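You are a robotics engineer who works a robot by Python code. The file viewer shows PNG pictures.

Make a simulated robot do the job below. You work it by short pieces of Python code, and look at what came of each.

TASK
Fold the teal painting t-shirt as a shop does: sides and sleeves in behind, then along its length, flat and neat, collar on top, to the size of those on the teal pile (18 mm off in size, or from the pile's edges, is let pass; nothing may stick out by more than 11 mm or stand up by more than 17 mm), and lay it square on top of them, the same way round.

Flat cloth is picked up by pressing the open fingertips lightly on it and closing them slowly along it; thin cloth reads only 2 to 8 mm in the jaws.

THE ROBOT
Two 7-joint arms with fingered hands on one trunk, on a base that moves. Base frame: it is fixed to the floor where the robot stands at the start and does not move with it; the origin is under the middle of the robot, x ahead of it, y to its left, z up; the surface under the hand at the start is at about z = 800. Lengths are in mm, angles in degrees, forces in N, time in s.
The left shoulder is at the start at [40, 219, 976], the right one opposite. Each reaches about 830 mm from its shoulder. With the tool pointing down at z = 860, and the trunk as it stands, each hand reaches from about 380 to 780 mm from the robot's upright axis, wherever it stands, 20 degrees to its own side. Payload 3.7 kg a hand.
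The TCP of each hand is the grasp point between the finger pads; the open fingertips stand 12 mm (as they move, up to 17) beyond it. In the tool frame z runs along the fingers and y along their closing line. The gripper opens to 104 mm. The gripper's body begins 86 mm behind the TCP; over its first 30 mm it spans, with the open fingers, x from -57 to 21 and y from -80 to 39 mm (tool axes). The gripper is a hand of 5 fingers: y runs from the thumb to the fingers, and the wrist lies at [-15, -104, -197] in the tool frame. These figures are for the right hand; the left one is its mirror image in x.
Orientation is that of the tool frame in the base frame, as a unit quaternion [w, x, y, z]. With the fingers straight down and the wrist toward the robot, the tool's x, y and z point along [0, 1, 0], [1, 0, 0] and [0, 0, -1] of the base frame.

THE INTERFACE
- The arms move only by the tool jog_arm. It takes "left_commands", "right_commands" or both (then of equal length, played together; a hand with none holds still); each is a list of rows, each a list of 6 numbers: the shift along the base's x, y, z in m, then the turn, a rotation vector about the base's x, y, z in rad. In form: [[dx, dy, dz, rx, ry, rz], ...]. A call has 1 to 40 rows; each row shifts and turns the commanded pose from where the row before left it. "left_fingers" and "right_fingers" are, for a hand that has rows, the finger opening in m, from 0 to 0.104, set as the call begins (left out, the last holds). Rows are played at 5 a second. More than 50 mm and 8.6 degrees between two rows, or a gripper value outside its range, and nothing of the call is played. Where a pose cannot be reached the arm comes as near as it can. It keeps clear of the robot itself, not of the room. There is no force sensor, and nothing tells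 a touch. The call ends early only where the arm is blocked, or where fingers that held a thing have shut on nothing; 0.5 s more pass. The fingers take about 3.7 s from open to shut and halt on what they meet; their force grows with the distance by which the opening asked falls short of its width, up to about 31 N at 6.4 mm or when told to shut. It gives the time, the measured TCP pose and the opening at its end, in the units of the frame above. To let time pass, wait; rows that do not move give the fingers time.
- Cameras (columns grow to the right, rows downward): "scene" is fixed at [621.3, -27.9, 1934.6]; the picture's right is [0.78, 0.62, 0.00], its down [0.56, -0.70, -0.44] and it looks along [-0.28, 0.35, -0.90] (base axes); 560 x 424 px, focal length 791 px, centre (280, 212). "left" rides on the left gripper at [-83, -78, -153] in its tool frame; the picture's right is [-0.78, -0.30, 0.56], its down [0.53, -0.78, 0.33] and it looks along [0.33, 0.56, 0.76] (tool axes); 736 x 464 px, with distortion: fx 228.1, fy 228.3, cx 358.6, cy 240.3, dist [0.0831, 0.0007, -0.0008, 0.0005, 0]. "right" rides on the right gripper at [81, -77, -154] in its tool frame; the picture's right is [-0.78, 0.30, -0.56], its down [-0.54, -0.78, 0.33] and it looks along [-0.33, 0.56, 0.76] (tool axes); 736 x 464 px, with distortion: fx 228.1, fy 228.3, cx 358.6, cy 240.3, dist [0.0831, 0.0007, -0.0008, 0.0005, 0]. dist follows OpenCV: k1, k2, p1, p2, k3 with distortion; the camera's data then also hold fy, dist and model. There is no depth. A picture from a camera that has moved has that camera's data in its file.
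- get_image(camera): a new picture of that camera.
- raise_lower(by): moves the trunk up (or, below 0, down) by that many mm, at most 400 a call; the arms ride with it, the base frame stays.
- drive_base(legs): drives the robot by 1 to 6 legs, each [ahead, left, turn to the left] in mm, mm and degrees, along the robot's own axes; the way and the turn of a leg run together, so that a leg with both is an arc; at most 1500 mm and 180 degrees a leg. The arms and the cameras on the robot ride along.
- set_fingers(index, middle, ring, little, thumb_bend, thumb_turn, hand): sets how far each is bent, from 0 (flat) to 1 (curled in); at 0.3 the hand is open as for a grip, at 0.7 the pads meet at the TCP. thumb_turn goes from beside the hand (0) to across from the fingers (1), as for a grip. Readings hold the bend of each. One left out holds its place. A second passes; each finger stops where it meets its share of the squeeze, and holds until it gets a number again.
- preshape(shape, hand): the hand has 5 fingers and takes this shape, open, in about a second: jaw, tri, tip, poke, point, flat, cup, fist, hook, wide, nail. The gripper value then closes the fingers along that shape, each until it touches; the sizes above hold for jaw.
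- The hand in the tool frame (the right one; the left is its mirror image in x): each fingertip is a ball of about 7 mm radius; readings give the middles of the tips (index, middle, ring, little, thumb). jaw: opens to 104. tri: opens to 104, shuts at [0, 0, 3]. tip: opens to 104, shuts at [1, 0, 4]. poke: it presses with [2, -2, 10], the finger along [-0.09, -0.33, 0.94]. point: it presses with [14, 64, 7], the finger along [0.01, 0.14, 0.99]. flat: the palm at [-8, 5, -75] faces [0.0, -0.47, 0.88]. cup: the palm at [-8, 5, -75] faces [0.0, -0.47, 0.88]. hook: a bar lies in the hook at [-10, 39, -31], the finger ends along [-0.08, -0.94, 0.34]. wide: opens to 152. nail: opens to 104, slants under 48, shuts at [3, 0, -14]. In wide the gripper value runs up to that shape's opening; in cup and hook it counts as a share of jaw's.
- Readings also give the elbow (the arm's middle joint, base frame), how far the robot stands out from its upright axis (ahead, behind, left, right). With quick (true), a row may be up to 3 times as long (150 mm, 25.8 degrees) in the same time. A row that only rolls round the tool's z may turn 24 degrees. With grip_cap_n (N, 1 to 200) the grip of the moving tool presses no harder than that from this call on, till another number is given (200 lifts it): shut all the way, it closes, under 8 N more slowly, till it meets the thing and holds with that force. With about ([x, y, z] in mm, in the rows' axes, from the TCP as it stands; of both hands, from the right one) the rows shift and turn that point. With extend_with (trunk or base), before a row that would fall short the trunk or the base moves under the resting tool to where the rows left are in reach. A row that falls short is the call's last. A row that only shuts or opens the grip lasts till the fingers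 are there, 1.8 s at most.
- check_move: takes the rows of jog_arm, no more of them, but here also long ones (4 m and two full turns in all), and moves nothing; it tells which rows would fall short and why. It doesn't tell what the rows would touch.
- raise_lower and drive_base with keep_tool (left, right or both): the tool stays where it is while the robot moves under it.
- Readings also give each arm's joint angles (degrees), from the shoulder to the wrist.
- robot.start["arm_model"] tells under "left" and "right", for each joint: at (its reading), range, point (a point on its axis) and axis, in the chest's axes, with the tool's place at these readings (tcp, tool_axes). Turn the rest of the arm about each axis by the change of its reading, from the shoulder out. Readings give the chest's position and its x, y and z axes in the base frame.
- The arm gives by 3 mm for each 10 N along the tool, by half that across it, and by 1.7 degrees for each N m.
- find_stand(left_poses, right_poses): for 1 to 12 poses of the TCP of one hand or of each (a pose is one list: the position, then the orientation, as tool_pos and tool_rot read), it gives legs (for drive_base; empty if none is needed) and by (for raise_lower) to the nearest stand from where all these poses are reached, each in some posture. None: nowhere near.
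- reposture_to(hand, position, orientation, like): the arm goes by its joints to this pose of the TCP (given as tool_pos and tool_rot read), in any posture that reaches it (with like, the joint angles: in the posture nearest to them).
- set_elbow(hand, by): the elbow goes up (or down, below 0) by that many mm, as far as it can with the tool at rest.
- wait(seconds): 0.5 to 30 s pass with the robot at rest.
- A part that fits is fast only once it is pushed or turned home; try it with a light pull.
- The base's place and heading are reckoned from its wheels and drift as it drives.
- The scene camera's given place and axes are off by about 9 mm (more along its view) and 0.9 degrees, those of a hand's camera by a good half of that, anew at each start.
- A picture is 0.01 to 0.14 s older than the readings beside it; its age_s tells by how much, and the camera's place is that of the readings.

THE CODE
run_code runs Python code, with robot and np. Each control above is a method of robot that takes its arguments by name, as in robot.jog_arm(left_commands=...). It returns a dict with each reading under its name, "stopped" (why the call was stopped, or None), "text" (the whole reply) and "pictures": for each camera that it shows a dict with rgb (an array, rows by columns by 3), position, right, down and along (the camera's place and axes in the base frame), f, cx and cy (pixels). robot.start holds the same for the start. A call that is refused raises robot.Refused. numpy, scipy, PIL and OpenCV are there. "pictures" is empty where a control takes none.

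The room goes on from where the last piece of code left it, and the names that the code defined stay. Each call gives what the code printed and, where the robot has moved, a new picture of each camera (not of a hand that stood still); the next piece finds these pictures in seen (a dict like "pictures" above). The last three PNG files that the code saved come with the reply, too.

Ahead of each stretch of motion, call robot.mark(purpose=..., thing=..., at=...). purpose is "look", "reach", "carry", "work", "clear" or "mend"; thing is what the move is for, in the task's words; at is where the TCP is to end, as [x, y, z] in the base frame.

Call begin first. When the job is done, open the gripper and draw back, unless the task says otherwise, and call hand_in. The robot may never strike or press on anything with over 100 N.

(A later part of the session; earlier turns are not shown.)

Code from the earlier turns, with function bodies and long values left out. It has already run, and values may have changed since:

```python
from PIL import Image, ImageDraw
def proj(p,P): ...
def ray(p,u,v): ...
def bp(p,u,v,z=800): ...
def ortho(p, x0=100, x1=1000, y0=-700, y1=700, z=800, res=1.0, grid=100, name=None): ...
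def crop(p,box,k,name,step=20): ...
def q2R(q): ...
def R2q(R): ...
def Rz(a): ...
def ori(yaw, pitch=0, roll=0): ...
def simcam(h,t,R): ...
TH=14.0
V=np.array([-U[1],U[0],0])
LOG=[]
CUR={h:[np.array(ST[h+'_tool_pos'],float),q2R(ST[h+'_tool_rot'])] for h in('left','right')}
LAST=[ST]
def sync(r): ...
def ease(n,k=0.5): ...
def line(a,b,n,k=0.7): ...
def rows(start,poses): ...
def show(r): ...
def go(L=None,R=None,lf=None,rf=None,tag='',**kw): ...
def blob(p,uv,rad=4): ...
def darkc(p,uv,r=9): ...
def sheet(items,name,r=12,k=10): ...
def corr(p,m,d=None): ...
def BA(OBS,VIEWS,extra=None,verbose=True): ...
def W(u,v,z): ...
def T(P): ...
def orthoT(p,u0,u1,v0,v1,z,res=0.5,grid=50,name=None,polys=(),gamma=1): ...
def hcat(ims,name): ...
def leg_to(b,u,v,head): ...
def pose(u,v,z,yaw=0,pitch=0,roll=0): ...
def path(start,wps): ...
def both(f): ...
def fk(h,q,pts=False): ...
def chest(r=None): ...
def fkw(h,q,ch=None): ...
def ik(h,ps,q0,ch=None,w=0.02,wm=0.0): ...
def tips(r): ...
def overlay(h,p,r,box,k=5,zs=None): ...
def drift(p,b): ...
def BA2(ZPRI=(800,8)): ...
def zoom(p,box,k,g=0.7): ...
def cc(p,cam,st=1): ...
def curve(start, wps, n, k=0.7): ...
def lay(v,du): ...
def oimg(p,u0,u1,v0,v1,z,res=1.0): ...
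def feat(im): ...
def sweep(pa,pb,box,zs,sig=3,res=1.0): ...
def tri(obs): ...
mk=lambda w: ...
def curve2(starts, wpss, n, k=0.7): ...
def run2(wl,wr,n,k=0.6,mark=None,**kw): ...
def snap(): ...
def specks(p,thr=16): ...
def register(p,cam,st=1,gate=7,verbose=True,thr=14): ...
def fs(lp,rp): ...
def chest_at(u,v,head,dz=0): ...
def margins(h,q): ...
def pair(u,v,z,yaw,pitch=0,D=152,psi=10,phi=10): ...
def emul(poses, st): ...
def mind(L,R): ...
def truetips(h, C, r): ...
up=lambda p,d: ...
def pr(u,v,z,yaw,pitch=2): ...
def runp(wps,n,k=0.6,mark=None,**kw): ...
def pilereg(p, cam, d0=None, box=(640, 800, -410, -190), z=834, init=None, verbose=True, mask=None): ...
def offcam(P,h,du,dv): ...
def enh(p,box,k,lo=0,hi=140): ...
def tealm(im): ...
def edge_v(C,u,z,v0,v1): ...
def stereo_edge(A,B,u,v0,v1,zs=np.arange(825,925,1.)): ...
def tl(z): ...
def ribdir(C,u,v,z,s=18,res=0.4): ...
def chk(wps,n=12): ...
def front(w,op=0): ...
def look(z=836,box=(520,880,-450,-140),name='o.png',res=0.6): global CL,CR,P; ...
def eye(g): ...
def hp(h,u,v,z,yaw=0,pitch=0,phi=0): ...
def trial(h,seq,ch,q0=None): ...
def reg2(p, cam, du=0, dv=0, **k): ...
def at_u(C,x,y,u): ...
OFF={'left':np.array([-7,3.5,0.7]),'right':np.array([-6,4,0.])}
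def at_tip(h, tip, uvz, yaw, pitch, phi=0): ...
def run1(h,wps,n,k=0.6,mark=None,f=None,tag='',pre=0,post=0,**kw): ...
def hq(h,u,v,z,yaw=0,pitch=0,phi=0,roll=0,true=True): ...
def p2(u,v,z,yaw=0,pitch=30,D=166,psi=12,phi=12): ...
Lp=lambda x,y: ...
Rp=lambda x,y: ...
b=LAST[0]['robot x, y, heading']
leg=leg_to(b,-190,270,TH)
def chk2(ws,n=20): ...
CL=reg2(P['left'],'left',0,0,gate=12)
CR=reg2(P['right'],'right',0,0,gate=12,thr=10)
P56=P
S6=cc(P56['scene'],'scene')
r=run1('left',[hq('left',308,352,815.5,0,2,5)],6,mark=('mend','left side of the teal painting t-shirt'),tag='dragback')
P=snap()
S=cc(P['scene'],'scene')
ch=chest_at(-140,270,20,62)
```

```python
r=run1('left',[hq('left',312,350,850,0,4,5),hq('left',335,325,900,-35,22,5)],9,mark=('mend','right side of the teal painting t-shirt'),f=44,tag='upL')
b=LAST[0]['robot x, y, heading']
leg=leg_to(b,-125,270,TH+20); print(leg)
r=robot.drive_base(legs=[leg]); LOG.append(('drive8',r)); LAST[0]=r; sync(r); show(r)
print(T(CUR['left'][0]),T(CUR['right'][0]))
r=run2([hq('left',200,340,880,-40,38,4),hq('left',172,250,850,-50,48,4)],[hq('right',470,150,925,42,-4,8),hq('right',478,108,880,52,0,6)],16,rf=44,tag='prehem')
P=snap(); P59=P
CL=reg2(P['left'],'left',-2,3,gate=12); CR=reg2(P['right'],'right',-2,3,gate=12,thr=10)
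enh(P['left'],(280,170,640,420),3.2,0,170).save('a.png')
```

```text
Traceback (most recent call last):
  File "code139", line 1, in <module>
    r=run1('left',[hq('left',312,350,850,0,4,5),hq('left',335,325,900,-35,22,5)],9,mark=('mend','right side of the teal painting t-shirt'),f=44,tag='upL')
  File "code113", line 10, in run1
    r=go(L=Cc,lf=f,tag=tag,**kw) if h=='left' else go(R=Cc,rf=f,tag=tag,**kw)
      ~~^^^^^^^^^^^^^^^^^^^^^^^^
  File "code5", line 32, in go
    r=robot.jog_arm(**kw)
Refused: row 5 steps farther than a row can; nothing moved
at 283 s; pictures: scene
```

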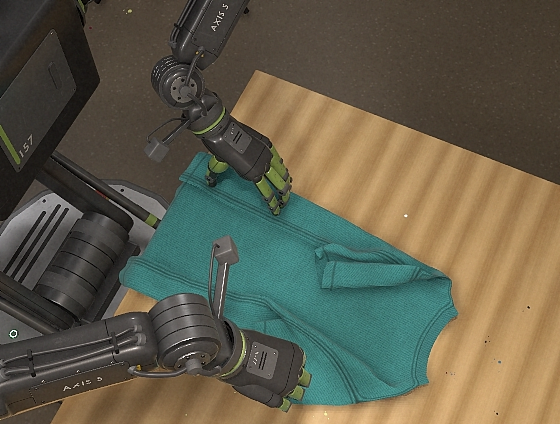

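```python
def okrows(rs,lim=42,ang=7.8): 
    a=np.array(rs); return np.linalg.norm(a[:,:3],axis=1).max()*1000<=lim and np.degrees(np.linalg.norm(a[:,3:],axis=1)).max()<=ang
_run1,_run2=run1,run2
def run1(h,wps,n,k=0.6,**kw):
    while not okrows(rows(CUR[h],curve(CUR[h],wps,n,k))) and n<40: n+=1
    return _run1(h,wps,n,k,**kw)
def run2(wl,wr,n,k=0.6,mark=None,**kw):
    while n<40:
        L,R=curve2([CUR['left'],CUR['right']],[wl,wr],n,k)
        if okrows(rows(CUR['left'],L)) and okrows(rows(CUR['right'],R)): break
        n+=1
    return _run2(wl,wr,n,k,mark,**kw)
def drive(u,v,head,tag,**kw):
    r=robot.drive_base(legs=[leg_to(LAST[0]['robot x, y, heading'],u,v,TH+head)],**kw); LOG.append((tag,r)); LAST[0]=r; sync(r); show(r)
    print(T(CUR['left'][0]).round(),T(CUR['right'][0]).round()); return r
r=run1('left',[hq('left',312,350,850,-4,4,5),hq('left',335,310,900,-30,18,5)],9,mark=('mend','right side of the teal painting t-shirt'),tag='upL')
r=drive(-125,270,20,'drive8')
r=run2([hq('left',200,340,880,-40,38,4),hq('left',172,250,850,-50,48,4)],[hq('right',440,190,925,42,-4,8),hq('right',478,108,880,52,0,6)],16,lf=44,rf=44,tag='prehem')
P=snap(); P59=P
CL=reg2(P['left'],'left',-2,3,gate=12); CR=reg2(P['right'],'right',-2,3,gate=12,thr=10)
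enh(P['left'],(280,170,640,420),3.2,0,170).save('a.png')
```

```text
t 287.9 stopped None base [-125.9, 242.4, 14.2] chest [-125.7, 244.9, 1036.6]
  left [253.0, 380.6, 900.2] [0.148, 0.794, 0.587, 0.059] w 99.2 j [129.1, 38.7, -127.2, 139.2, 35.7, -44.3, 102.0] elb [13.2, 699.0, 1190.0]
  right [433.7, 201.4, 940.3] [-0.112, 0.531, 0.839, -0.034] w 38.8 j [124.2, 43.4, -118.7, 93.4, 105.2, -58.3, 37.4] elb [216.2, -105.0, 1166.1]
   err left [-0.3 -0.5  0.2]   err right [-0.6  0.4  0.3]
left tcp [337.6 308.1 900.2] bend [0.31, 0.3, 0.3, 0.31, 0.32, 0.97] 
   tool [[-5.7, 58.4, 1.9], [11.3, 58.8, 4.2], [27.6, 59.2, -0.5], [43.3, 57.4, -19.4], [-0.2, -59.4, 1.5]] 
   lowest z [909.6 906.2 909.5 925.6 873.7]
right tcp [469.5  90.5 940.3] bend [0.54, 0.55, 0.55, 0.54, 0.56, 1.0] 
   tool [[6.3, 28.1, 5.1], [-11.0, 26.4, 3.9], [-27.4, 26.9, -0.3], [-43.0, 31.0, -11.9], [-0.3, -27.6, 2.4]] 
   lowest z [924.3 923.2 924.7 932.9 935.8]
t 289.9 stopped None base [-186.9, 233.6, 34.2] chest [-187.0, 233.9, 1036.7]
  left [122.1, 490.6, 900.1] [0.137, 0.68, 0.716, 0.084] w 99.2 j [129.1, 38.8, -127.2, 139.4, 35.6, -44.4, 102.1] elb [-210.8, 707.9, 1189.9]
  right [353.7, 383.3, 940.6] [-0.105, 0.378, 0.918, -0.052] w 38.8 j [124.2, 43.4, -118.7, 93.5, 105.2, -58.3, 37.5] elb [254.0, 21.1, 1165.9]
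[237. 446. 900.] [436. 286. 941.]
t 293.6 stopped None base [-187.0, 233.6, 34.2] chest [-186.4, 233.0, 1037.0]
  left [110.1, 282.7, 849.8] [0.378, 0.82, 0.402, 0.156] w 43.3 j [78.5, 29.0, -113.3, 136.2, -35.4, -39.1, 105.5] elb [-125.0, 708.0, 972.1]
  right [441.3, 219.0, 879.9] [-0.051, 0.209, 0.976, 0.01] w 41.4 j [115.8, 70.4, -116.5, 88.8, 115.3, -54.3, -19.1] elb [227.0, -103.0, 1083.0]
   err left [ 0.4 -0.8 -0.2]   err right [ 0.2 -0.2 -0.1]
left tcp [175.2 247.7 849.8] bend [0.53, 0.53, 0.53, 0.53, 0.54, 1.0] 
   tool [[-5.8, 28.9, 3.8], [10.8, 28.1, 4.3], [27.7, 30.1, 0.9], [43.4, 31.7, -11.5], [0.4, -28.3, 3.1]] 
   lowest z [862.1 860.3 863.3 872.  819.6]
right tcp [481.2 105.7 879.9] bend [0.53, 0.53, 0.53, 0.53, 0.54, 1.0] 
   tool [[6.3, 28.1, 5.1], [-10.8, 29.3, 3.6], [-28.3, 29.0, -0.2], [-42.9, 32.2, -11.8], [1.0, -30.1, 2.7]] 
   lowest z [868.4 868.1 870.1 880.1 870.4]
left 2 d(uvz) [2.5 0.3 0.7] rot [-0.01 -0.07  0.18] rms 0.37
right 7 d(uvz) [-0.6  2.6 -1.3] rot [-0.33  0.05 -0.22] rms 0.4
at 294 s; pictures: scene, right, left, a.png
```

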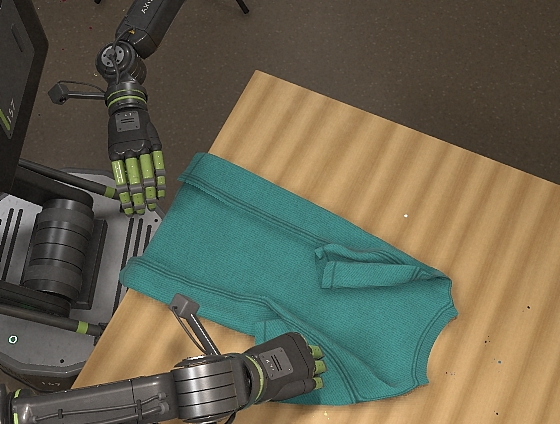

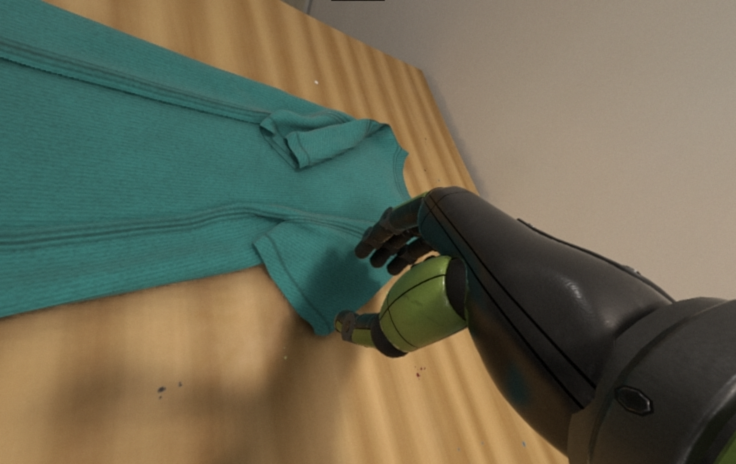

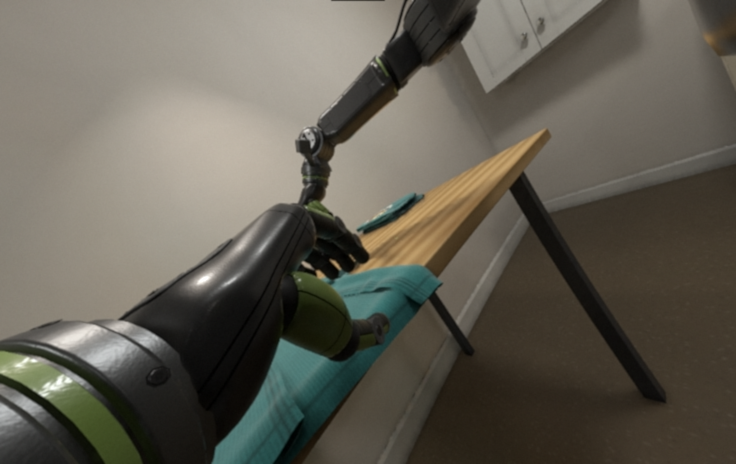

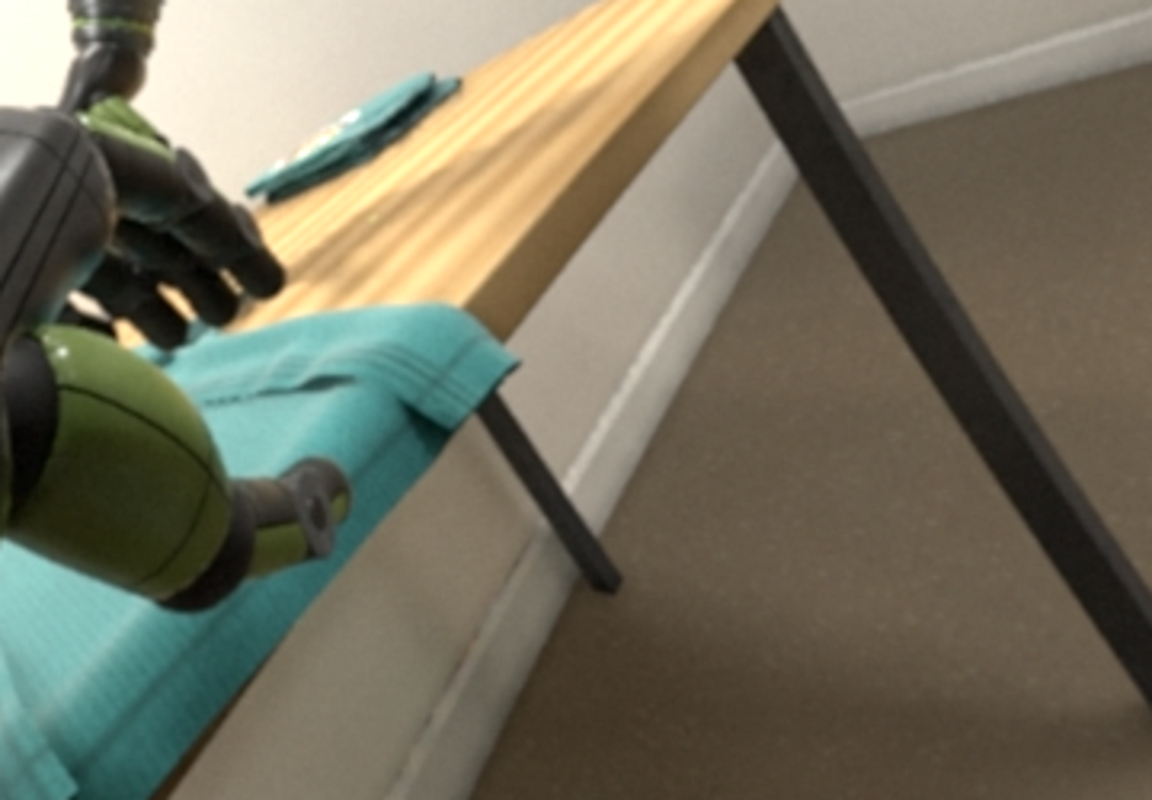

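```python
S=cc(P['scene'],'scene')
crop({'rgb':np.array(enh(P['scene'],(0,0,560,424),1,0,170))},(105,225,185,305),10,'a.png',10)
I=enh(P['left'],(0,0,736,464),1,0,150); D=ImageDraw.Draw(I)
for v in range(-400,200,20):
    x,y=proj(CL,W(215,v,802)); D.point((x,y),fill=(255,0,0))
crop({'rgb':np.array(I)},(360,240,470,340),10,'b.png',10)
print(np.array([T(x) for x in truetips('left',CL,LAST[0])]).round(1)); print(proj(CL,truetips('left',CL,LAST[0])[5]))
print(T(bp(S,100,337,802)),T(bp(S,230,115,802)))
```

```text
[[175.2 250.  850.8]
 [184.5 229.5 870.1]
 [197.7 239.5 868.4]
 [210.5 250.8 871.3]
 [218.5 267.  880. ]
 [164.6 262.8 827.6]]
[377.9498829 318.740613 ]
[215.9212624   59.24510412 802.        ] [216.93864142 485.73796024 802.        ]
at 294 s; pictures: a.png, b.png
```

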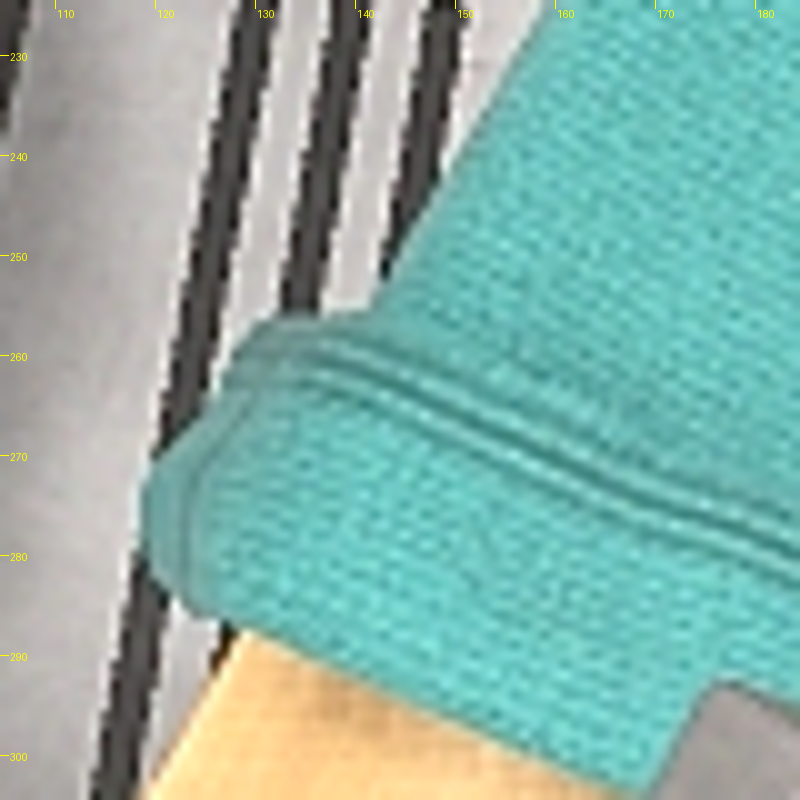

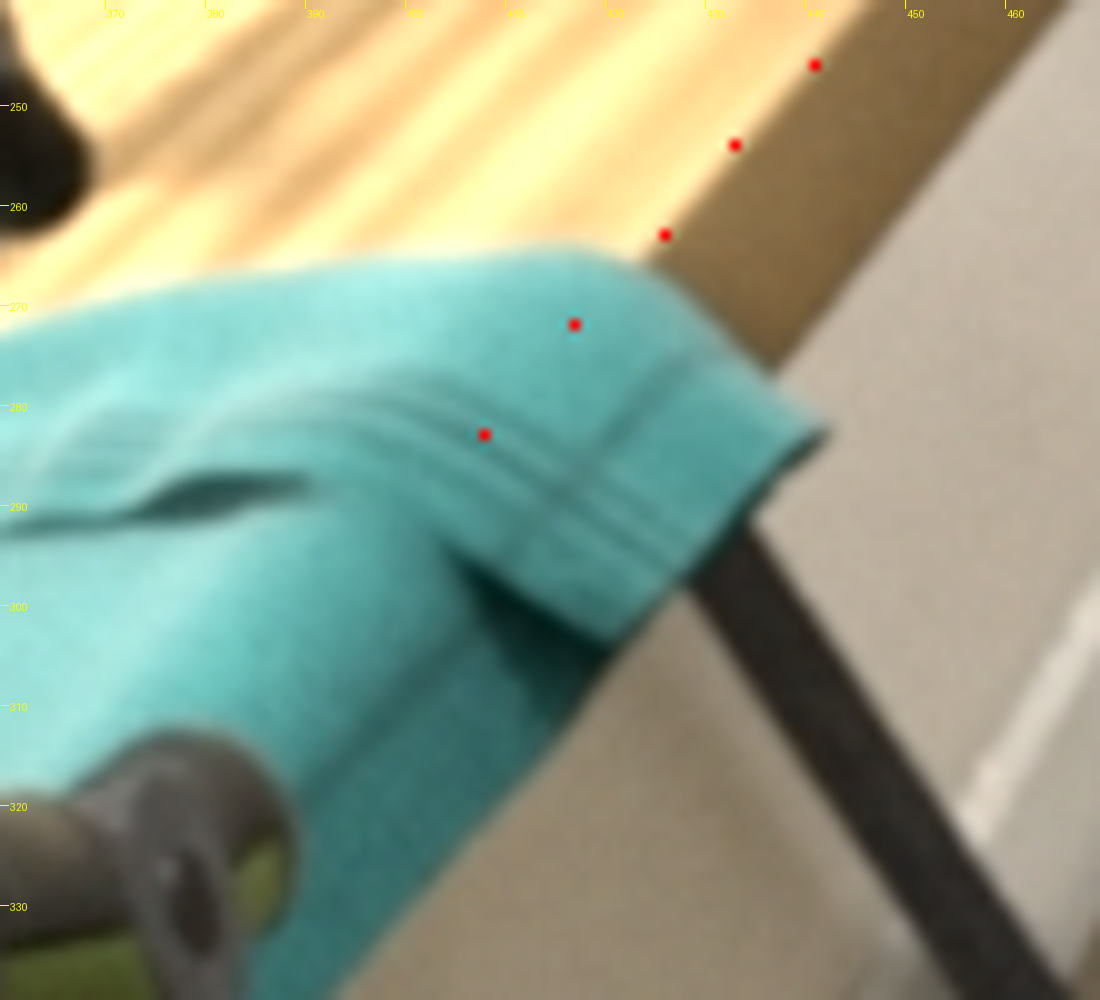

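```python
print('flap corner',tri([(CL,(421,304.5)),(S,(131.5,256.5))]))
print('seam x stitch',tri([(CL,(416.5,288.5)),(S,(133,261))]))
print('outer corner',tri([(CL,(442.5,282.5)),(S,(119,276))]))
def at_v(C,x,y,v):
    d=ray(C,x,y); p=C['position']; t=(v-T(p)[1])/(d@V); return T(p+t*d).round(1)
for xy in((416,311),(406,322),(398,334)): print('panel hem',xy,[at_u(CL,*xy,u) for u in(200,205,210)])
print([at_v(CL,404,294,v) for v in(195,200)],T(CL['position']))
print('scene hem',[T(bp(S,150,238,z)).round() for z in(775,790,802)])
```

```text
flap corner (array([191.1, 197. , 787.6]), [array([ 2.4, -1.3]), array([ 1.7, -0.8])])
seam x stitch (array([199.6, 186.2, 798.7]), [array([ 0.5, -0.3]), array([ 0.5, -0.2])])
outer corner (array([188.2, 159.5, 785.9]), [array([ 0.8, -0.5]), array([ 0.7, -0.3])])
panel hem (416, 311) [array([200. , 203.9, 783. ]), array([205. , 200.4, 779.7]), array([210. , 196.8, 776.4])]
panel hem (406, 322) [array([200. , 221.7, 784.4]), array([205. , 218.7, 781.2]), array([210. , 215.6, 778. ])]
panel hem (398, 334) [array([200. , 236.9, 783.5]), array([205. , 234.3, 780.2]), array([210. , 231.6, 777. ])]
[array([213.7, 195. , 798.3]), array([206.6, 200. , 802.1])] [ 11.78586221 337.44554537 905.97364502]
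scene hem [array([196., 239., 775.]), array([201., 234., 790.]), array([205., 230., 802.])]
at 294 s; pictures: none, as the robot has not moved
```

```python
OFF['left']=np.array([0,2.3,1.]); TH_L=[0.4,-28.3,3.1]
w=[at_tip('left',TH_L,(182,240,798),-60,46,4),at_tip('left',TH_L,(198,217,783),-65,44,4),at_tip('left',TH_L,(199,191,782),-65,44,4)]
for p_,Rm in w: print([T(p_+Rm@np.array(x)).round().tolist() for x in([0,0,0],[0,-42,-18],[0,-75,-70],[30,-60,-75],[57,-40,-86],[43,32,-12],[15,-104,-197],[-83,-78,-153])])
r=run1('left',w,12,mark=('mend','right side of the teal painting t-shirt'),tag='hemgap')
P=snap(); P60=P
S=cc(P['scene'],'scene')
hcat([enh(P['left'],(310,230,450,380),5,0,150),enh(P['scene'],(95,195,195,302),7,0,170)],'a.png')
```

```text
[[191.0, 223.0, 820.0], [171.0, 260.0, 802.0], [144.0, 314.0, 814.0], [174.0, 322.0, 827.0], [202.0, 329.0, 848.0], [236.0, 231.0, 849.0], [109.0, 421.0, 881.0], [44.0, 332.0, 873.0]]
[[206.0, 198.0, 804.0], [189.0, 237.0, 788.0], [167.0, 293.0, 802.0], [198.0, 298.0, 815.0], [226.0, 302.0, 835.0], [252.0, 201.0, 833.0], [143.0, 401.0, 872.0], [70.0, 318.0, 864.0]]
[[207.0, 172.0, 803.0], [190.0, 211.0, 787.0], [168.0, 267.0, 801.0], [199.0, 272.0, 814.0], [227.0, 276.0, 834.0], [253.0, 175.0, 832.0], [144.0, 375.0, 871.0], [71.0, 292.0, 863.0]]
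t 296.3 stopped None base [-187.0, 233.6, 34.2] chest [-185.9, 232.6, 1036.9]
  left [159.1, 216.4, 802.7] [0.364, 0.878, 0.296, 0.095] w 43.3 j [75.3, 15.0, -109.1, 113.9, -40.6, -16.4, 113.6] elb [-65.9, 658.0, 951.9]
  right [441.3, 218.9, 879.8] [-0.051, 0.209, 0.976, 0.009] w 41.4 j [115.9, 70.4, -116.5, 89.0, 115.2, -54.4, -18.9] elb [227.0, -103.0, 1083.0]
   err left [ 0.4 -0.6 -0.2]   err right [ 0.2 -0.3 -0.2]
left tcp [206.7 171.5 802.7] bend [0.53, 0.53, 0.53, 0.53, 0.54, 1.0] 
   tool [[-5.8, 28.9, 3.8], [10.8, 28.1, 4.3], [27.7, 30.1, 0.9], [43.4, 31.7, -11.5], [0.4, -28.3, 3.1]] 
   lowest z [813.4 811.6 814.6 823.9 773.8]
right tcp [481.1 105.6 879.8] bend [0.53, 0.53, 0.53, 0.53, 0.54, 1.0] 
   tool [[6.3, 28.1, 5.1], [-10.8, 29.3, 3.6], [-28.3, 29.0, -0.2], [-42.9, 32.2, -11.8], [1.0, -30.1, 2.7]] 
   lowest z [868.3 868.  870.  880.  870.3]
at 296 s; pictures: scene, left, a.png
```

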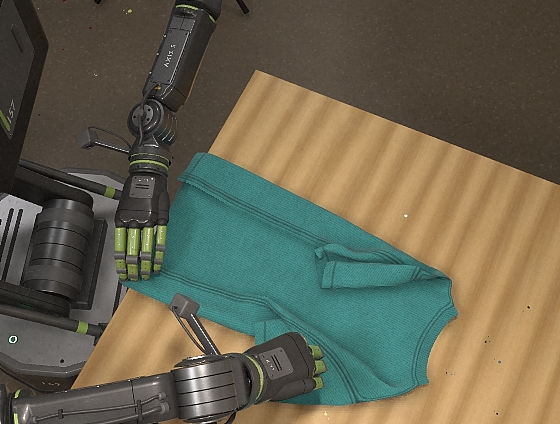

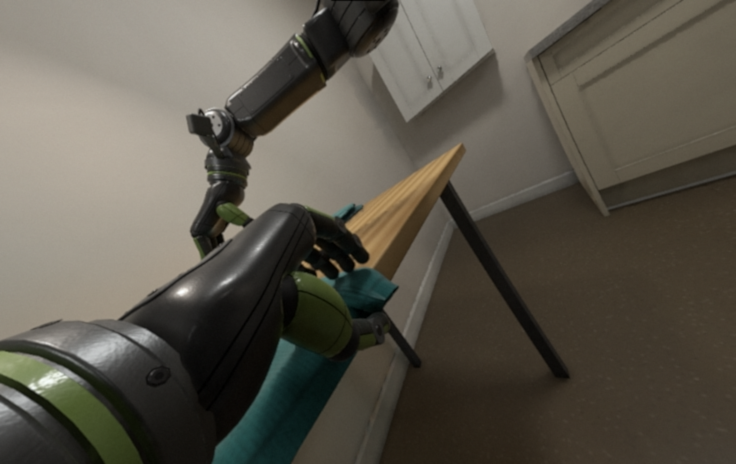

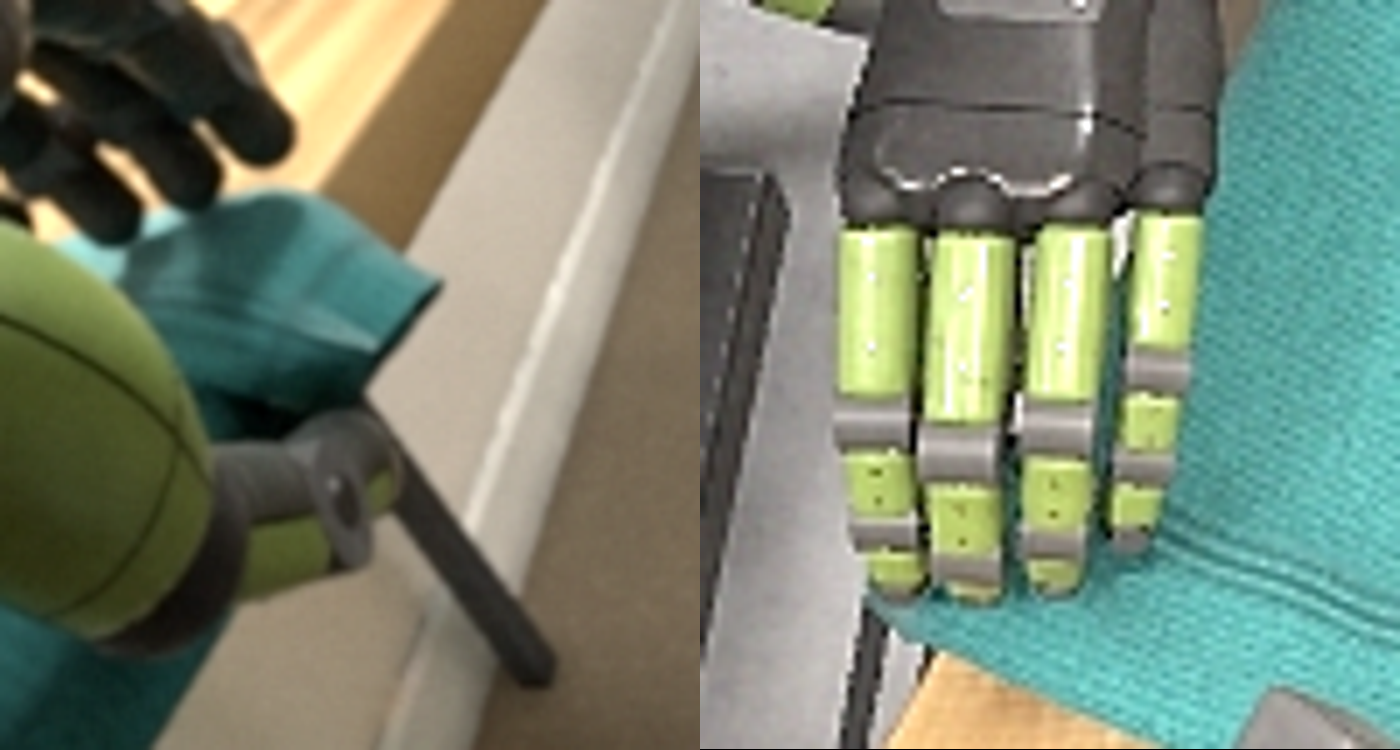

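```python
enh(P['left'],(335,255,415,345),9,0,100).save('b.png')
w=[at_tip('left',TH_L,(197,189,796),-65,44,4)]
r=run1('left',w,4,mark=('mend','right side of the teal painting t-shirt'),tag='hemlift')
P=snap(); P61=P
hcat([enh(P60['left'],(335,255,415,345),8,0,110),enh(P['left'],(335,255,415,345),8,0,110)],'b.png')
```

```text
t 297.4 stopped None base [-187.0, 233.6, 34.2] chest [-185.9, 232.6, 1036.9]
  left [157.6, 213.4, 816.2] [0.363, 0.878, 0.296, 0.095] w 43.3 j [78.2, 14.3, -109.6, 115.6, -37.6, -18.1, 113.3] elb [-60.9, 658.1, 967.0]
  right [441.3, 219.0, 879.8] [-0.051, 0.209, 0.976, 0.009] w 41.4 j [115.9, 70.4, -116.5, 88.9, 115.2, -54.4, -18.9] elb [227.0, -103.0, 1083.0]
   err left [ 0.3 -1.2 -0.7]   err right [ 0.2 -0.2 -0.2]
left tcp [204.5 168.9 816.2] bend [0.53, 0.53, 0.53, 0.53, 0.54, 1.0] 
   tool [[-5.8, 28.9, 3.8], [10.8, 28.1, 4.3], [27.7, 30.1, 0.9], [43.4, 31.7, -11.5], [0.4, -28.3, 3.1]] 
   lowest z [826.8 825.1 828.1 837.4 787.3]
right tcp [481.2 105.7 879.8] bend [0.53, 0.53, 0.53, 0.53, 0.54, 1.0] 
   tool [[6.3, 28.1, 5.1], [-10.8, 29.3, 3.6], [-28.3, 29.0, -0.2], [-42.9, 32.2, -11.8], [1.0, -30.1, 2.7]] 
   lowest z [868.3 868.  870.  880.  870.3]
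at 297 s; pictures: scene, left, b.png
```

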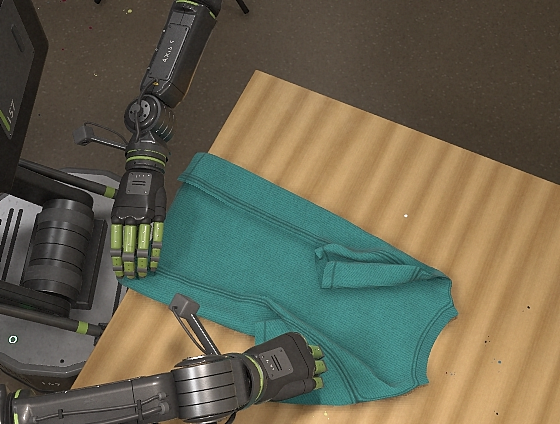

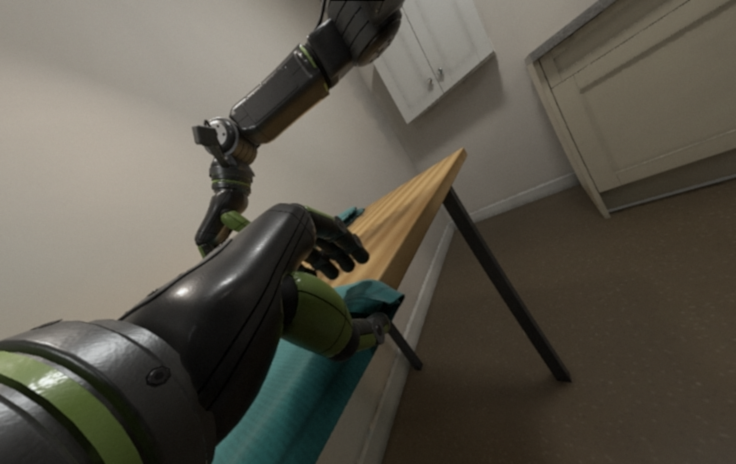

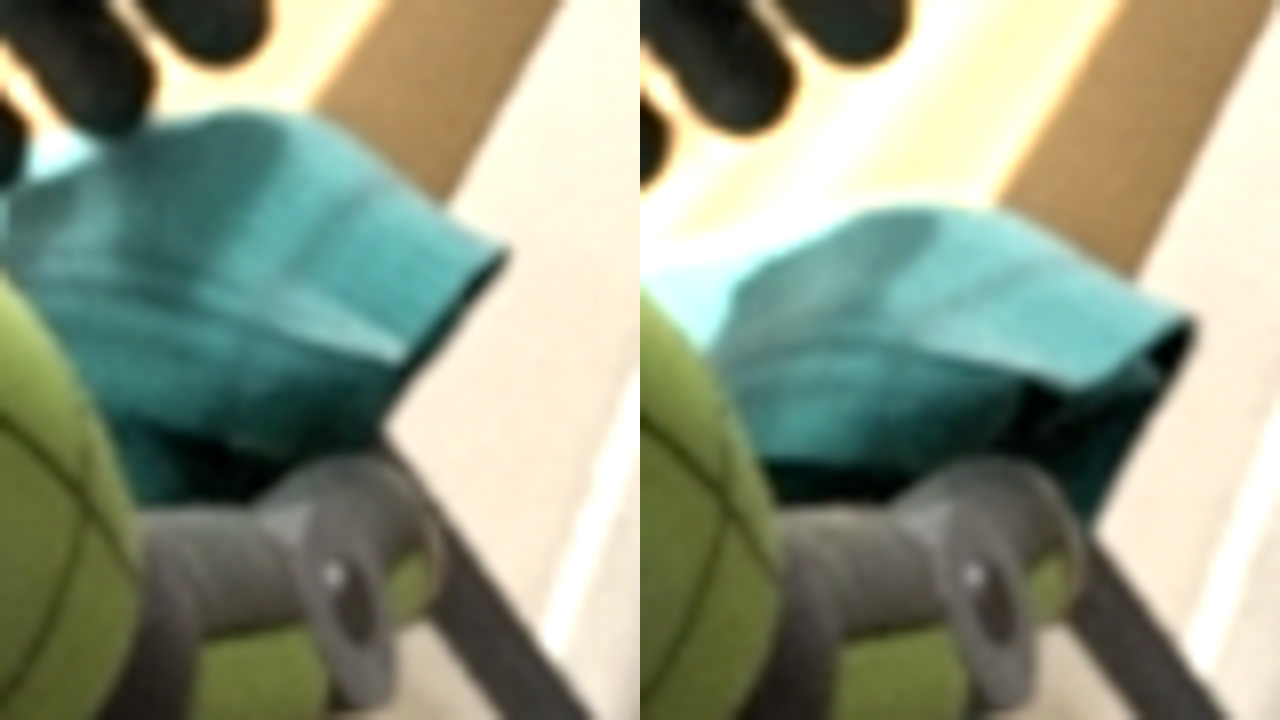

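```python
w=[at_tip('left',TH_L,(195,189,800),-65,44,4)]
r=run1('left',w,3,mark=('mend','right side of the teal painting t-shirt'),f=0,tag='hemclose',post=6)
P=snap(); P62=P
hcat([enh(P['left'],(320,230,430,345),6,0,120),enh(P['scene'],(95,215,195,315),7,0,170)],'b.png')
```

```text
t 299.7 stopped None base [-187.0, 233.6, 34.2] chest [-185.9, 232.7, 1036.9]
  left [156.0, 213.8, 820.4] [0.363, 0.879, 0.296, 0.094] w 0.0 j [79.0, 14.4, -109.7, 116.3, -36.8, -18.5, 113.2] elb [-60.0, 659.0, 971.1]
  right [441.3, 219.1, 879.8] [-0.051, 0.209, 0.976, 0.009] w 41.4 j [115.9, 70.4, -116.5, 88.9, 115.2, -54.4, -18.9] elb [227.0, -103.0, 1083.0]
   err left [ 0.7 -0.3 -0.5]   err right [ 0.2 -0.1 -0.2]
left tcp [203.1 169.7 820.4] bend [0.69, 0.71, 0.72, 0.72, 0.7, 1.0] 
   tool [[-6.8, 3.9, 5.3], [11.2, 3.0, 3.5], [28.0, -0.3, 0.8], [43.2, 1.7, -12.2], [-0.1, -8.7, 3.9]] 
   lowest z [812.6 812.4 811.2 821.2 804.6]
right tcp [481.2 105.8 879.8] bend [0.53, 0.53, 0.53, 0.53, 0.54, 1.0] 
   tool [[6.3, 28.1, 5.1], [-10.8, 29.3, 3.6], [-28.3, 29.0, -0.2], [-42.9, 32.2, -11.8], [1.0, -30.1, 2.7]] 
   lowest z [868.3 868.  870.  880.  870.3]
at 300 s; pictures: scene, left, b.png
```

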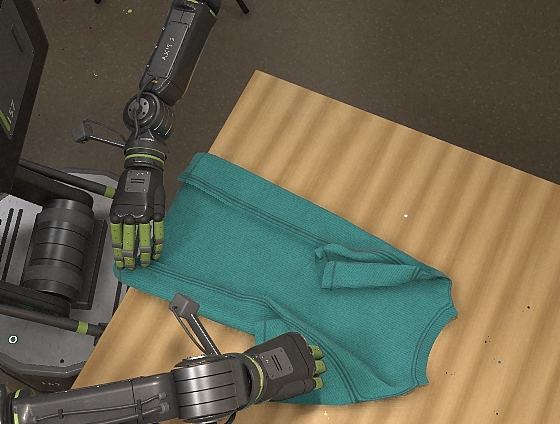

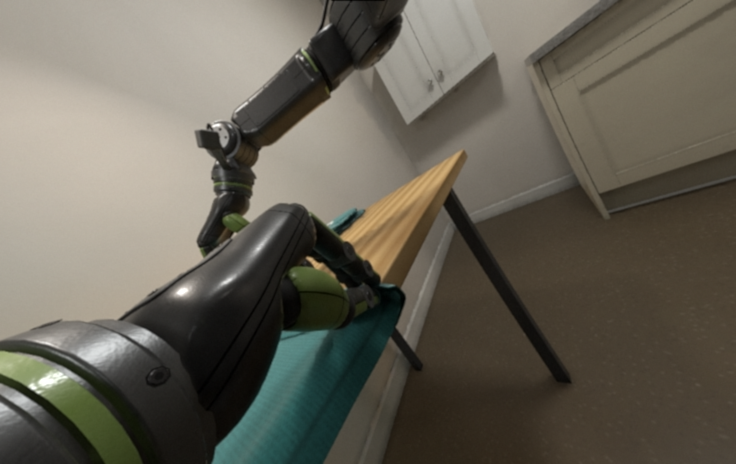

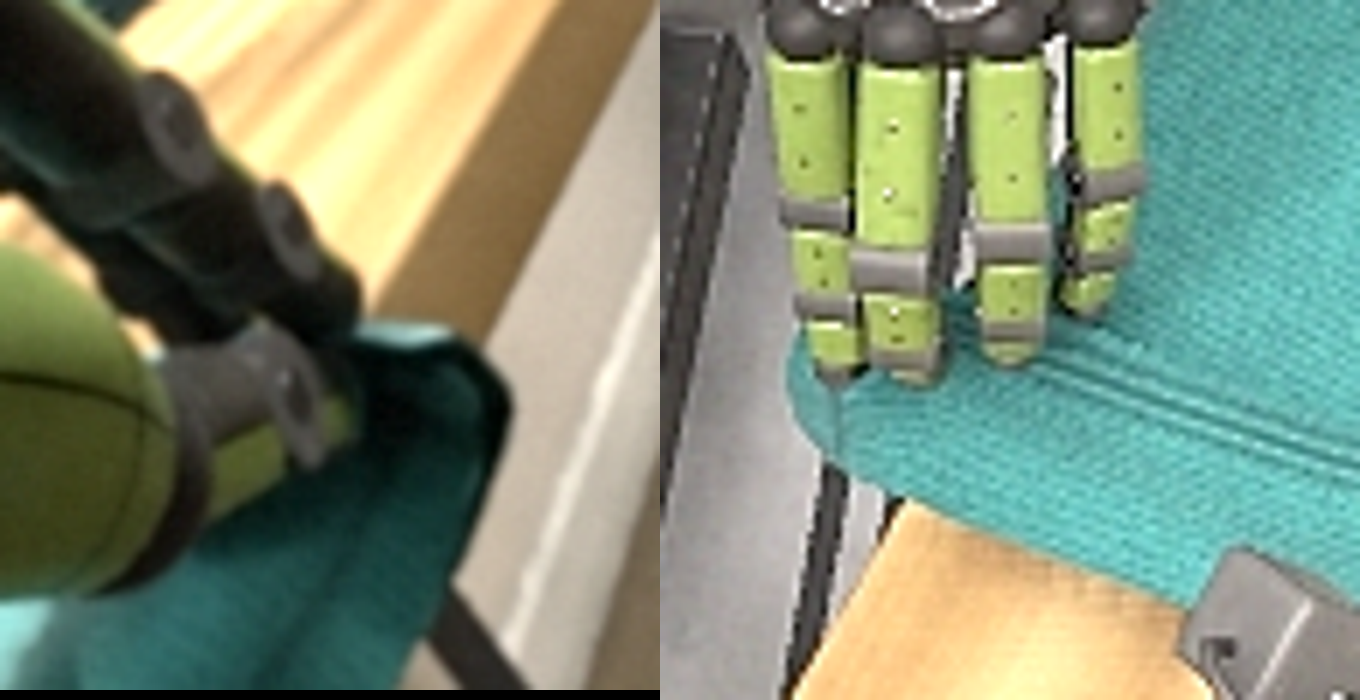

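```python
CR=reg2(P['right'],'right',-2,4,gate=10,thr=10); S=cc(P['scene'],'scene')
Ft=truetips('right',CR,LAST[0]); print(T(Ft[0])-T(np.array(LAST[0]['right_tool_pos'])))
hcat([orthoT(CR,330,700,20,420,806,0.6,gamma=0.7),orthoT(S,160,700,100,440,806,0.875,gamma=0.7)],'a.png')
```

```text
right 6 d(uvz) [-0.7  1.6 -1.4] rot [-0.31  0.04 -0.21] rms 0.22
[-4.24166084  2.25312877 -1.70725929]
at 300 s; pictures: a.png
```

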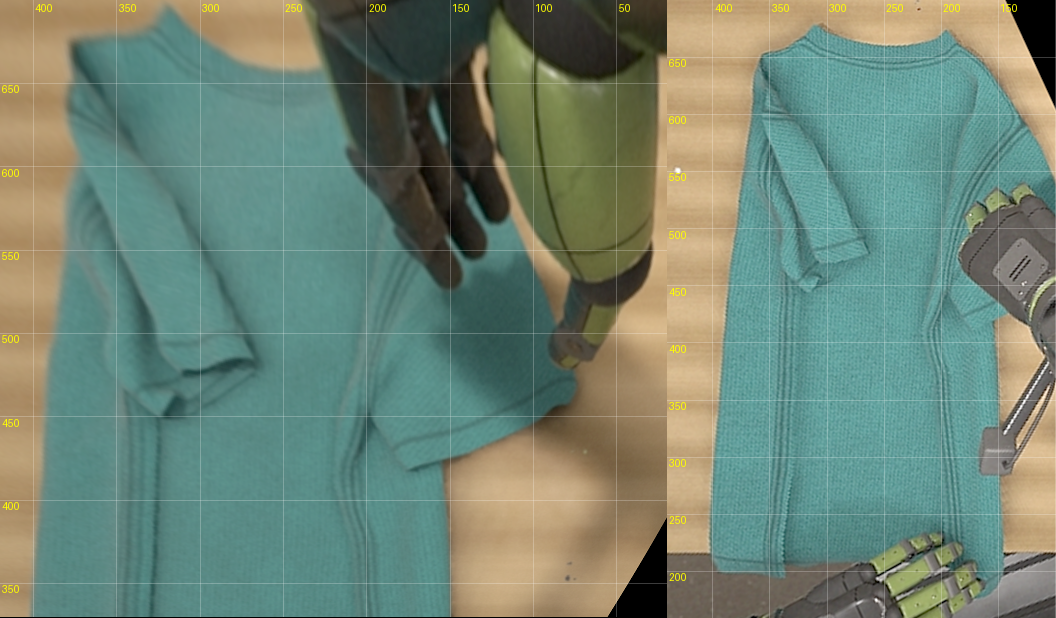

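```python
OFF['right']=np.array([-4,2.3,0.])
r=run1('right',[hq('right',482,108,835,42,1,5),hq('right',482,108,815,40,1,5)],8,mark=('mend','right sleeve of the teal painting t-shirt'),tag='touchsleeve')
e=np.array(r['right_tool_pos'])-CUR['right'][0]
r=run1('right',[hq('right',482,108,815,40,1,5)],2,f=0,post=8,tag='closesleeve')
r=run1('right',[hq('right',488,120,850,44,1,5)],4,tag='liftsleeve')
P=snap(); P63=P
enh(P['right'],(200,130,480,400),4,0,170).save('a.png')
```

```text
t 302.0 stopped None base [-187.0, 233.6, 34.2] chest [-186.5, 232.6, 1037.0]
  left [155.7, 213.8, 820.5] [0.363, 0.878, 0.296, 0.095] w 0.0 j [79.0, 14.4, -109.7, 116.3, -36.8, -18.5, 113.2] elb [-60.0, 659.0, 971.1]
  right [446.5, 219.8, 817.1] [-0.038, 0.308, 0.951, 0.021] w 42.2 j [110.6, 72.0, -120.6, 95.0, 100.5, -40.7, -0.4] elb [225.9, -109.0, 1068.2]
   err left [ 0.4 -0.3 -0.4]   err right [ 0.5 -0.3  2.1]
left tcp [202.8 169.8 820.5] bend [0.68, 0.71, 0.72, 0.72, 0.7, 1.0] 
   tool [[-6.8, 3.9, 5.3], [9.4, 3.4, 3.9], [28.0, -0.3, 0.8], [43.2, 1.7, -12.2], [-0.1, -7.5, 3.7]] 
   lowest z [812.7 812.6 811.4 821.4 805.6]
right tcp [486.4 105.3 817.1] bend [0.53, 0.53, 0.53, 0.53, 0.53, 1.0] 
   tool [[6.3, 28.1, 5.1], [-10.8, 29.3, 3.6], [-28.3, 29.0, -0.2], [-42.9, 32.2, -11.8], [0.0, -30.7, 2.8]] 
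   lowest z [806.  806.1 808.4 818.7 806.8]
t 306.3 stopped None base [-187.0, 233.6, 34.2] chest [-186.6, 232.7, 1036.9]
  left [155.7, 213.8, 820.5] [0.363, 0.878, 0.296, 0.095] w 0.0 j [79.0, 14.4, -109.7, 116.2, -36.8, -18.5, 113.2] elb [-60.0, 659.0, 971.1]
  right [446.2, 220.2, 817.0] [-0.038, 0.308, 0.951, 0.022] w 0.0 j [110.6, 72.0, -120.6, 95.0, 100.5, -40.6, -0.4] elb [225.9, -109.0, 1068.2]
   err left [ 0.4 -0.3 -0.4]   err right [0.2 0.1 2. ]
left tcp [202.8 169.8 820.5] bend [0.68, 0.71, 0.72, 0.72, 0.7, 1.0] 
   tool [[-6.8, 3.9, 5.3], [9.4, 3.4, 3.9], [28.0, -0.3, 0.8], [43.2, 1.7, -12.2], [-0.1, -7.5, 3.7]] 
   lowest z [812.7 812.6 811.4 821.4 805.6]
right tcp [486.2 105.7 817. ] bend [0.67, 0.71, 0.72, 0.72, 0.7, 1.0] 
   tool [[6.9, 4.7, 5.0], [-13.3, 2.3, 3.8], [-28.5, 1.1, -0.7], [-43.2, 1.1, -12.6], [0.1, -7.1, 3.9]] 
   lowest z [805.7 805.1 808.3 818.9 806. ]
t 307.5 stopped None base [-187.0, 233.6, 34.2] chest [-185.9, 232.8, 1036.8]
  left [156.1, 213.6, 820.4] [0.363, 0.879, 0.296, 0.094] w 0.0 j [79.1, 14.4, -109.8, 116.3, -36.7, -18.6, 113.2] elb [-60.1, 658.8, 971.8]
  right [449.3, 233.1, 849.7] [-0.042, 0.275, 0.96, 0.02] w 0.0 j [114.2, 69.4, -120.0, 92.0, 107.2, -45.2, -6.5] elb [231.1, -97.9, 1080.0]
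   err left [ 0.8 -0.5 -0.5]   err right [ 0.4 -0.1 -0.3]
left tcp [203.1 169.5 820.4] bend [0.68, 0.71, 0.72, 0.72, 0.7, 1.0] 
   tool [[-6.8, 3.9, 5.3], [9.4, 3.4, 3.9], [28.0, -0.3, 0.8], [43.2, 1.7, -12.2], [-0.1, -7.5, 3.7]] 
   lowest z [812.6 812.5 811.2 821.2 805.5]
right tcp [492.3 117.5 849.7] bend [0.67, 0.71, 0.72, 0.72, 0.7, 1.0] 
   tool [[6.9, 6.1, 5.5], [-13.3, 2.3, 3.8], [-28.5, 1.1, -0.7], [-43.2, 1.1, -12.6], [0.1, -7.1, 3.9]] 
   lowest z [837.9 837.7 840.8 851.3 838.7]
at 308 s; pictures: scene, right, a.png
```

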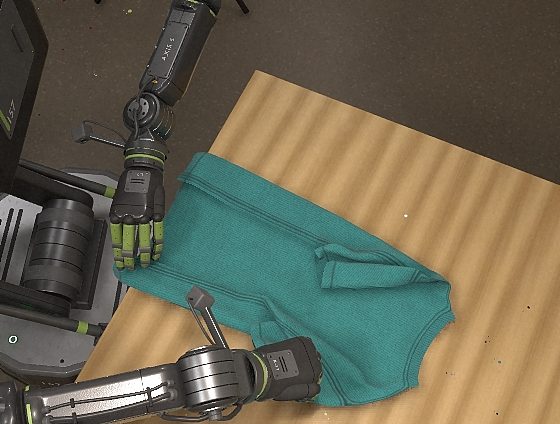

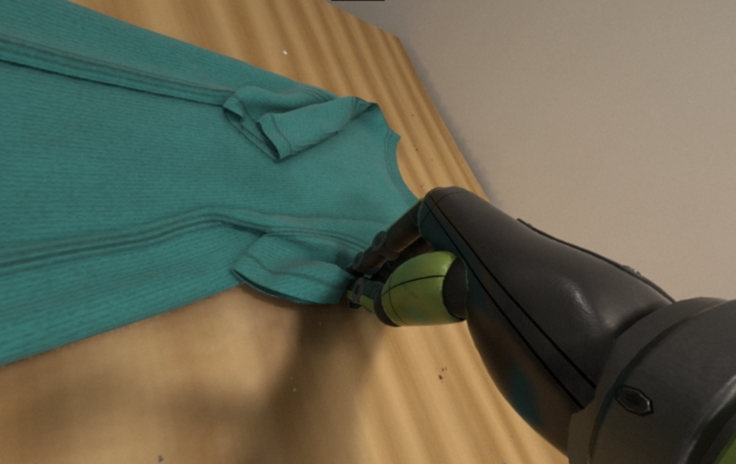

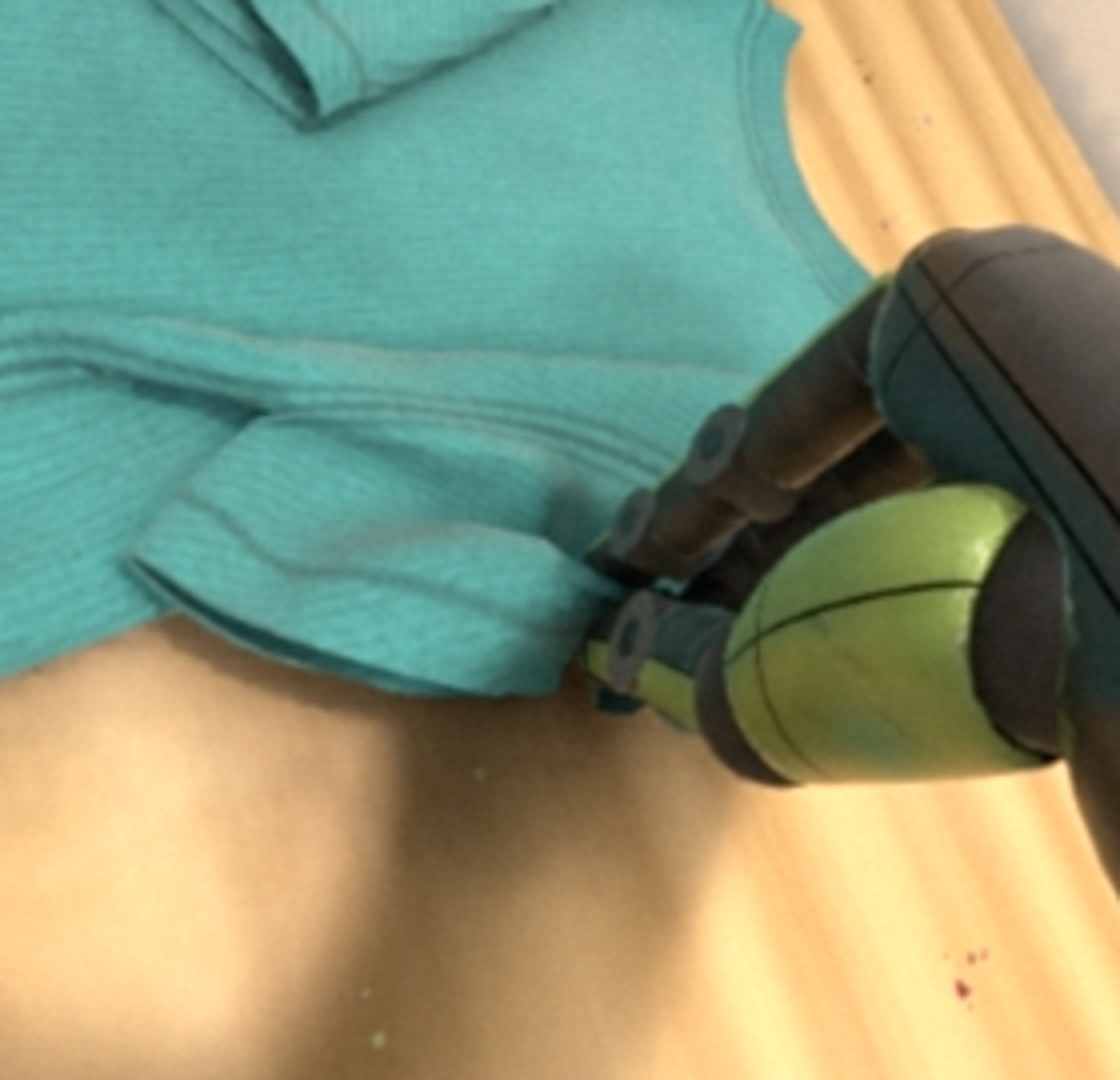

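```python
wl=[hq('left',206,185,838,-65,42,4),hq('left',209,222,856,-65,40,4)]
wr=[hq('right',500,160,885,52,1,4),hq('right',522,225,895,64,1,0)]
r=run2(wl,wr,12,mark=('work','right side and sleeve of the teal painting t-shirt'),tag='foldR1')
P=snap(); P64=P
S=cc(P['scene'],'scene'); orthoT(S,150,720,60,440,806,0.7,gamma=0.7).save('a.png')
```

```text
t 310.7 stopped None base [-187.0, 233.6, 34.2] chest [-185.8, 233.3, 1036.7]
  left [150.2, 262.9, 854.8] [0.333, 0.889, 0.301, 0.083] w 0.0 j [89.9, 21.9, -110.4, 121.4, -29.0, -13.2, 114.3] elb [-85.9, 690.1, 1030.0]
  right [457.0, 343.4, 894.7] [-0.001, 0.105, 0.994, 0.009] w 0.0 j [108.9, 50.0, -110.8, 75.1, 119.6, -52.4, -27.2] elb [269.7, 0.9, 1101.0]
   err left [ 0.6 -0.8 -0.2]   err right [ 0.5  0.1 -0.3]
left tcp [209.3 218.8 854.8] bend [0.68, 0.71, 0.72, 0.72, 0.7, 1.0] 
   tool [[-6.8, 3.9, 5.3], [9.4, 3.4, 3.9], [28.0, -0.3, 0.8], [43.2, 1.7, -12.2], [-0.1, -7.5, 3.7]] 
   lowest z [846.6 846.5 845.5 855.9 840.2]
right tcp [526.5 222.6 894.7] bend [0.67, 0.71, 0.72, 0.72, 0.7, 1.0] 
   tool [[6.9, 6.1, 5.5], [-13.3, 2.3, 3.8], [-28.5, 1.1, -0.7], [-43.2, 1.1, -12.6], [0.1, -7.1, 3.9]] 
   lowest z [882.3 883.9 888.3 900.1 883.7]
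at 311 s; pictures: scene, right, left, a.png
```

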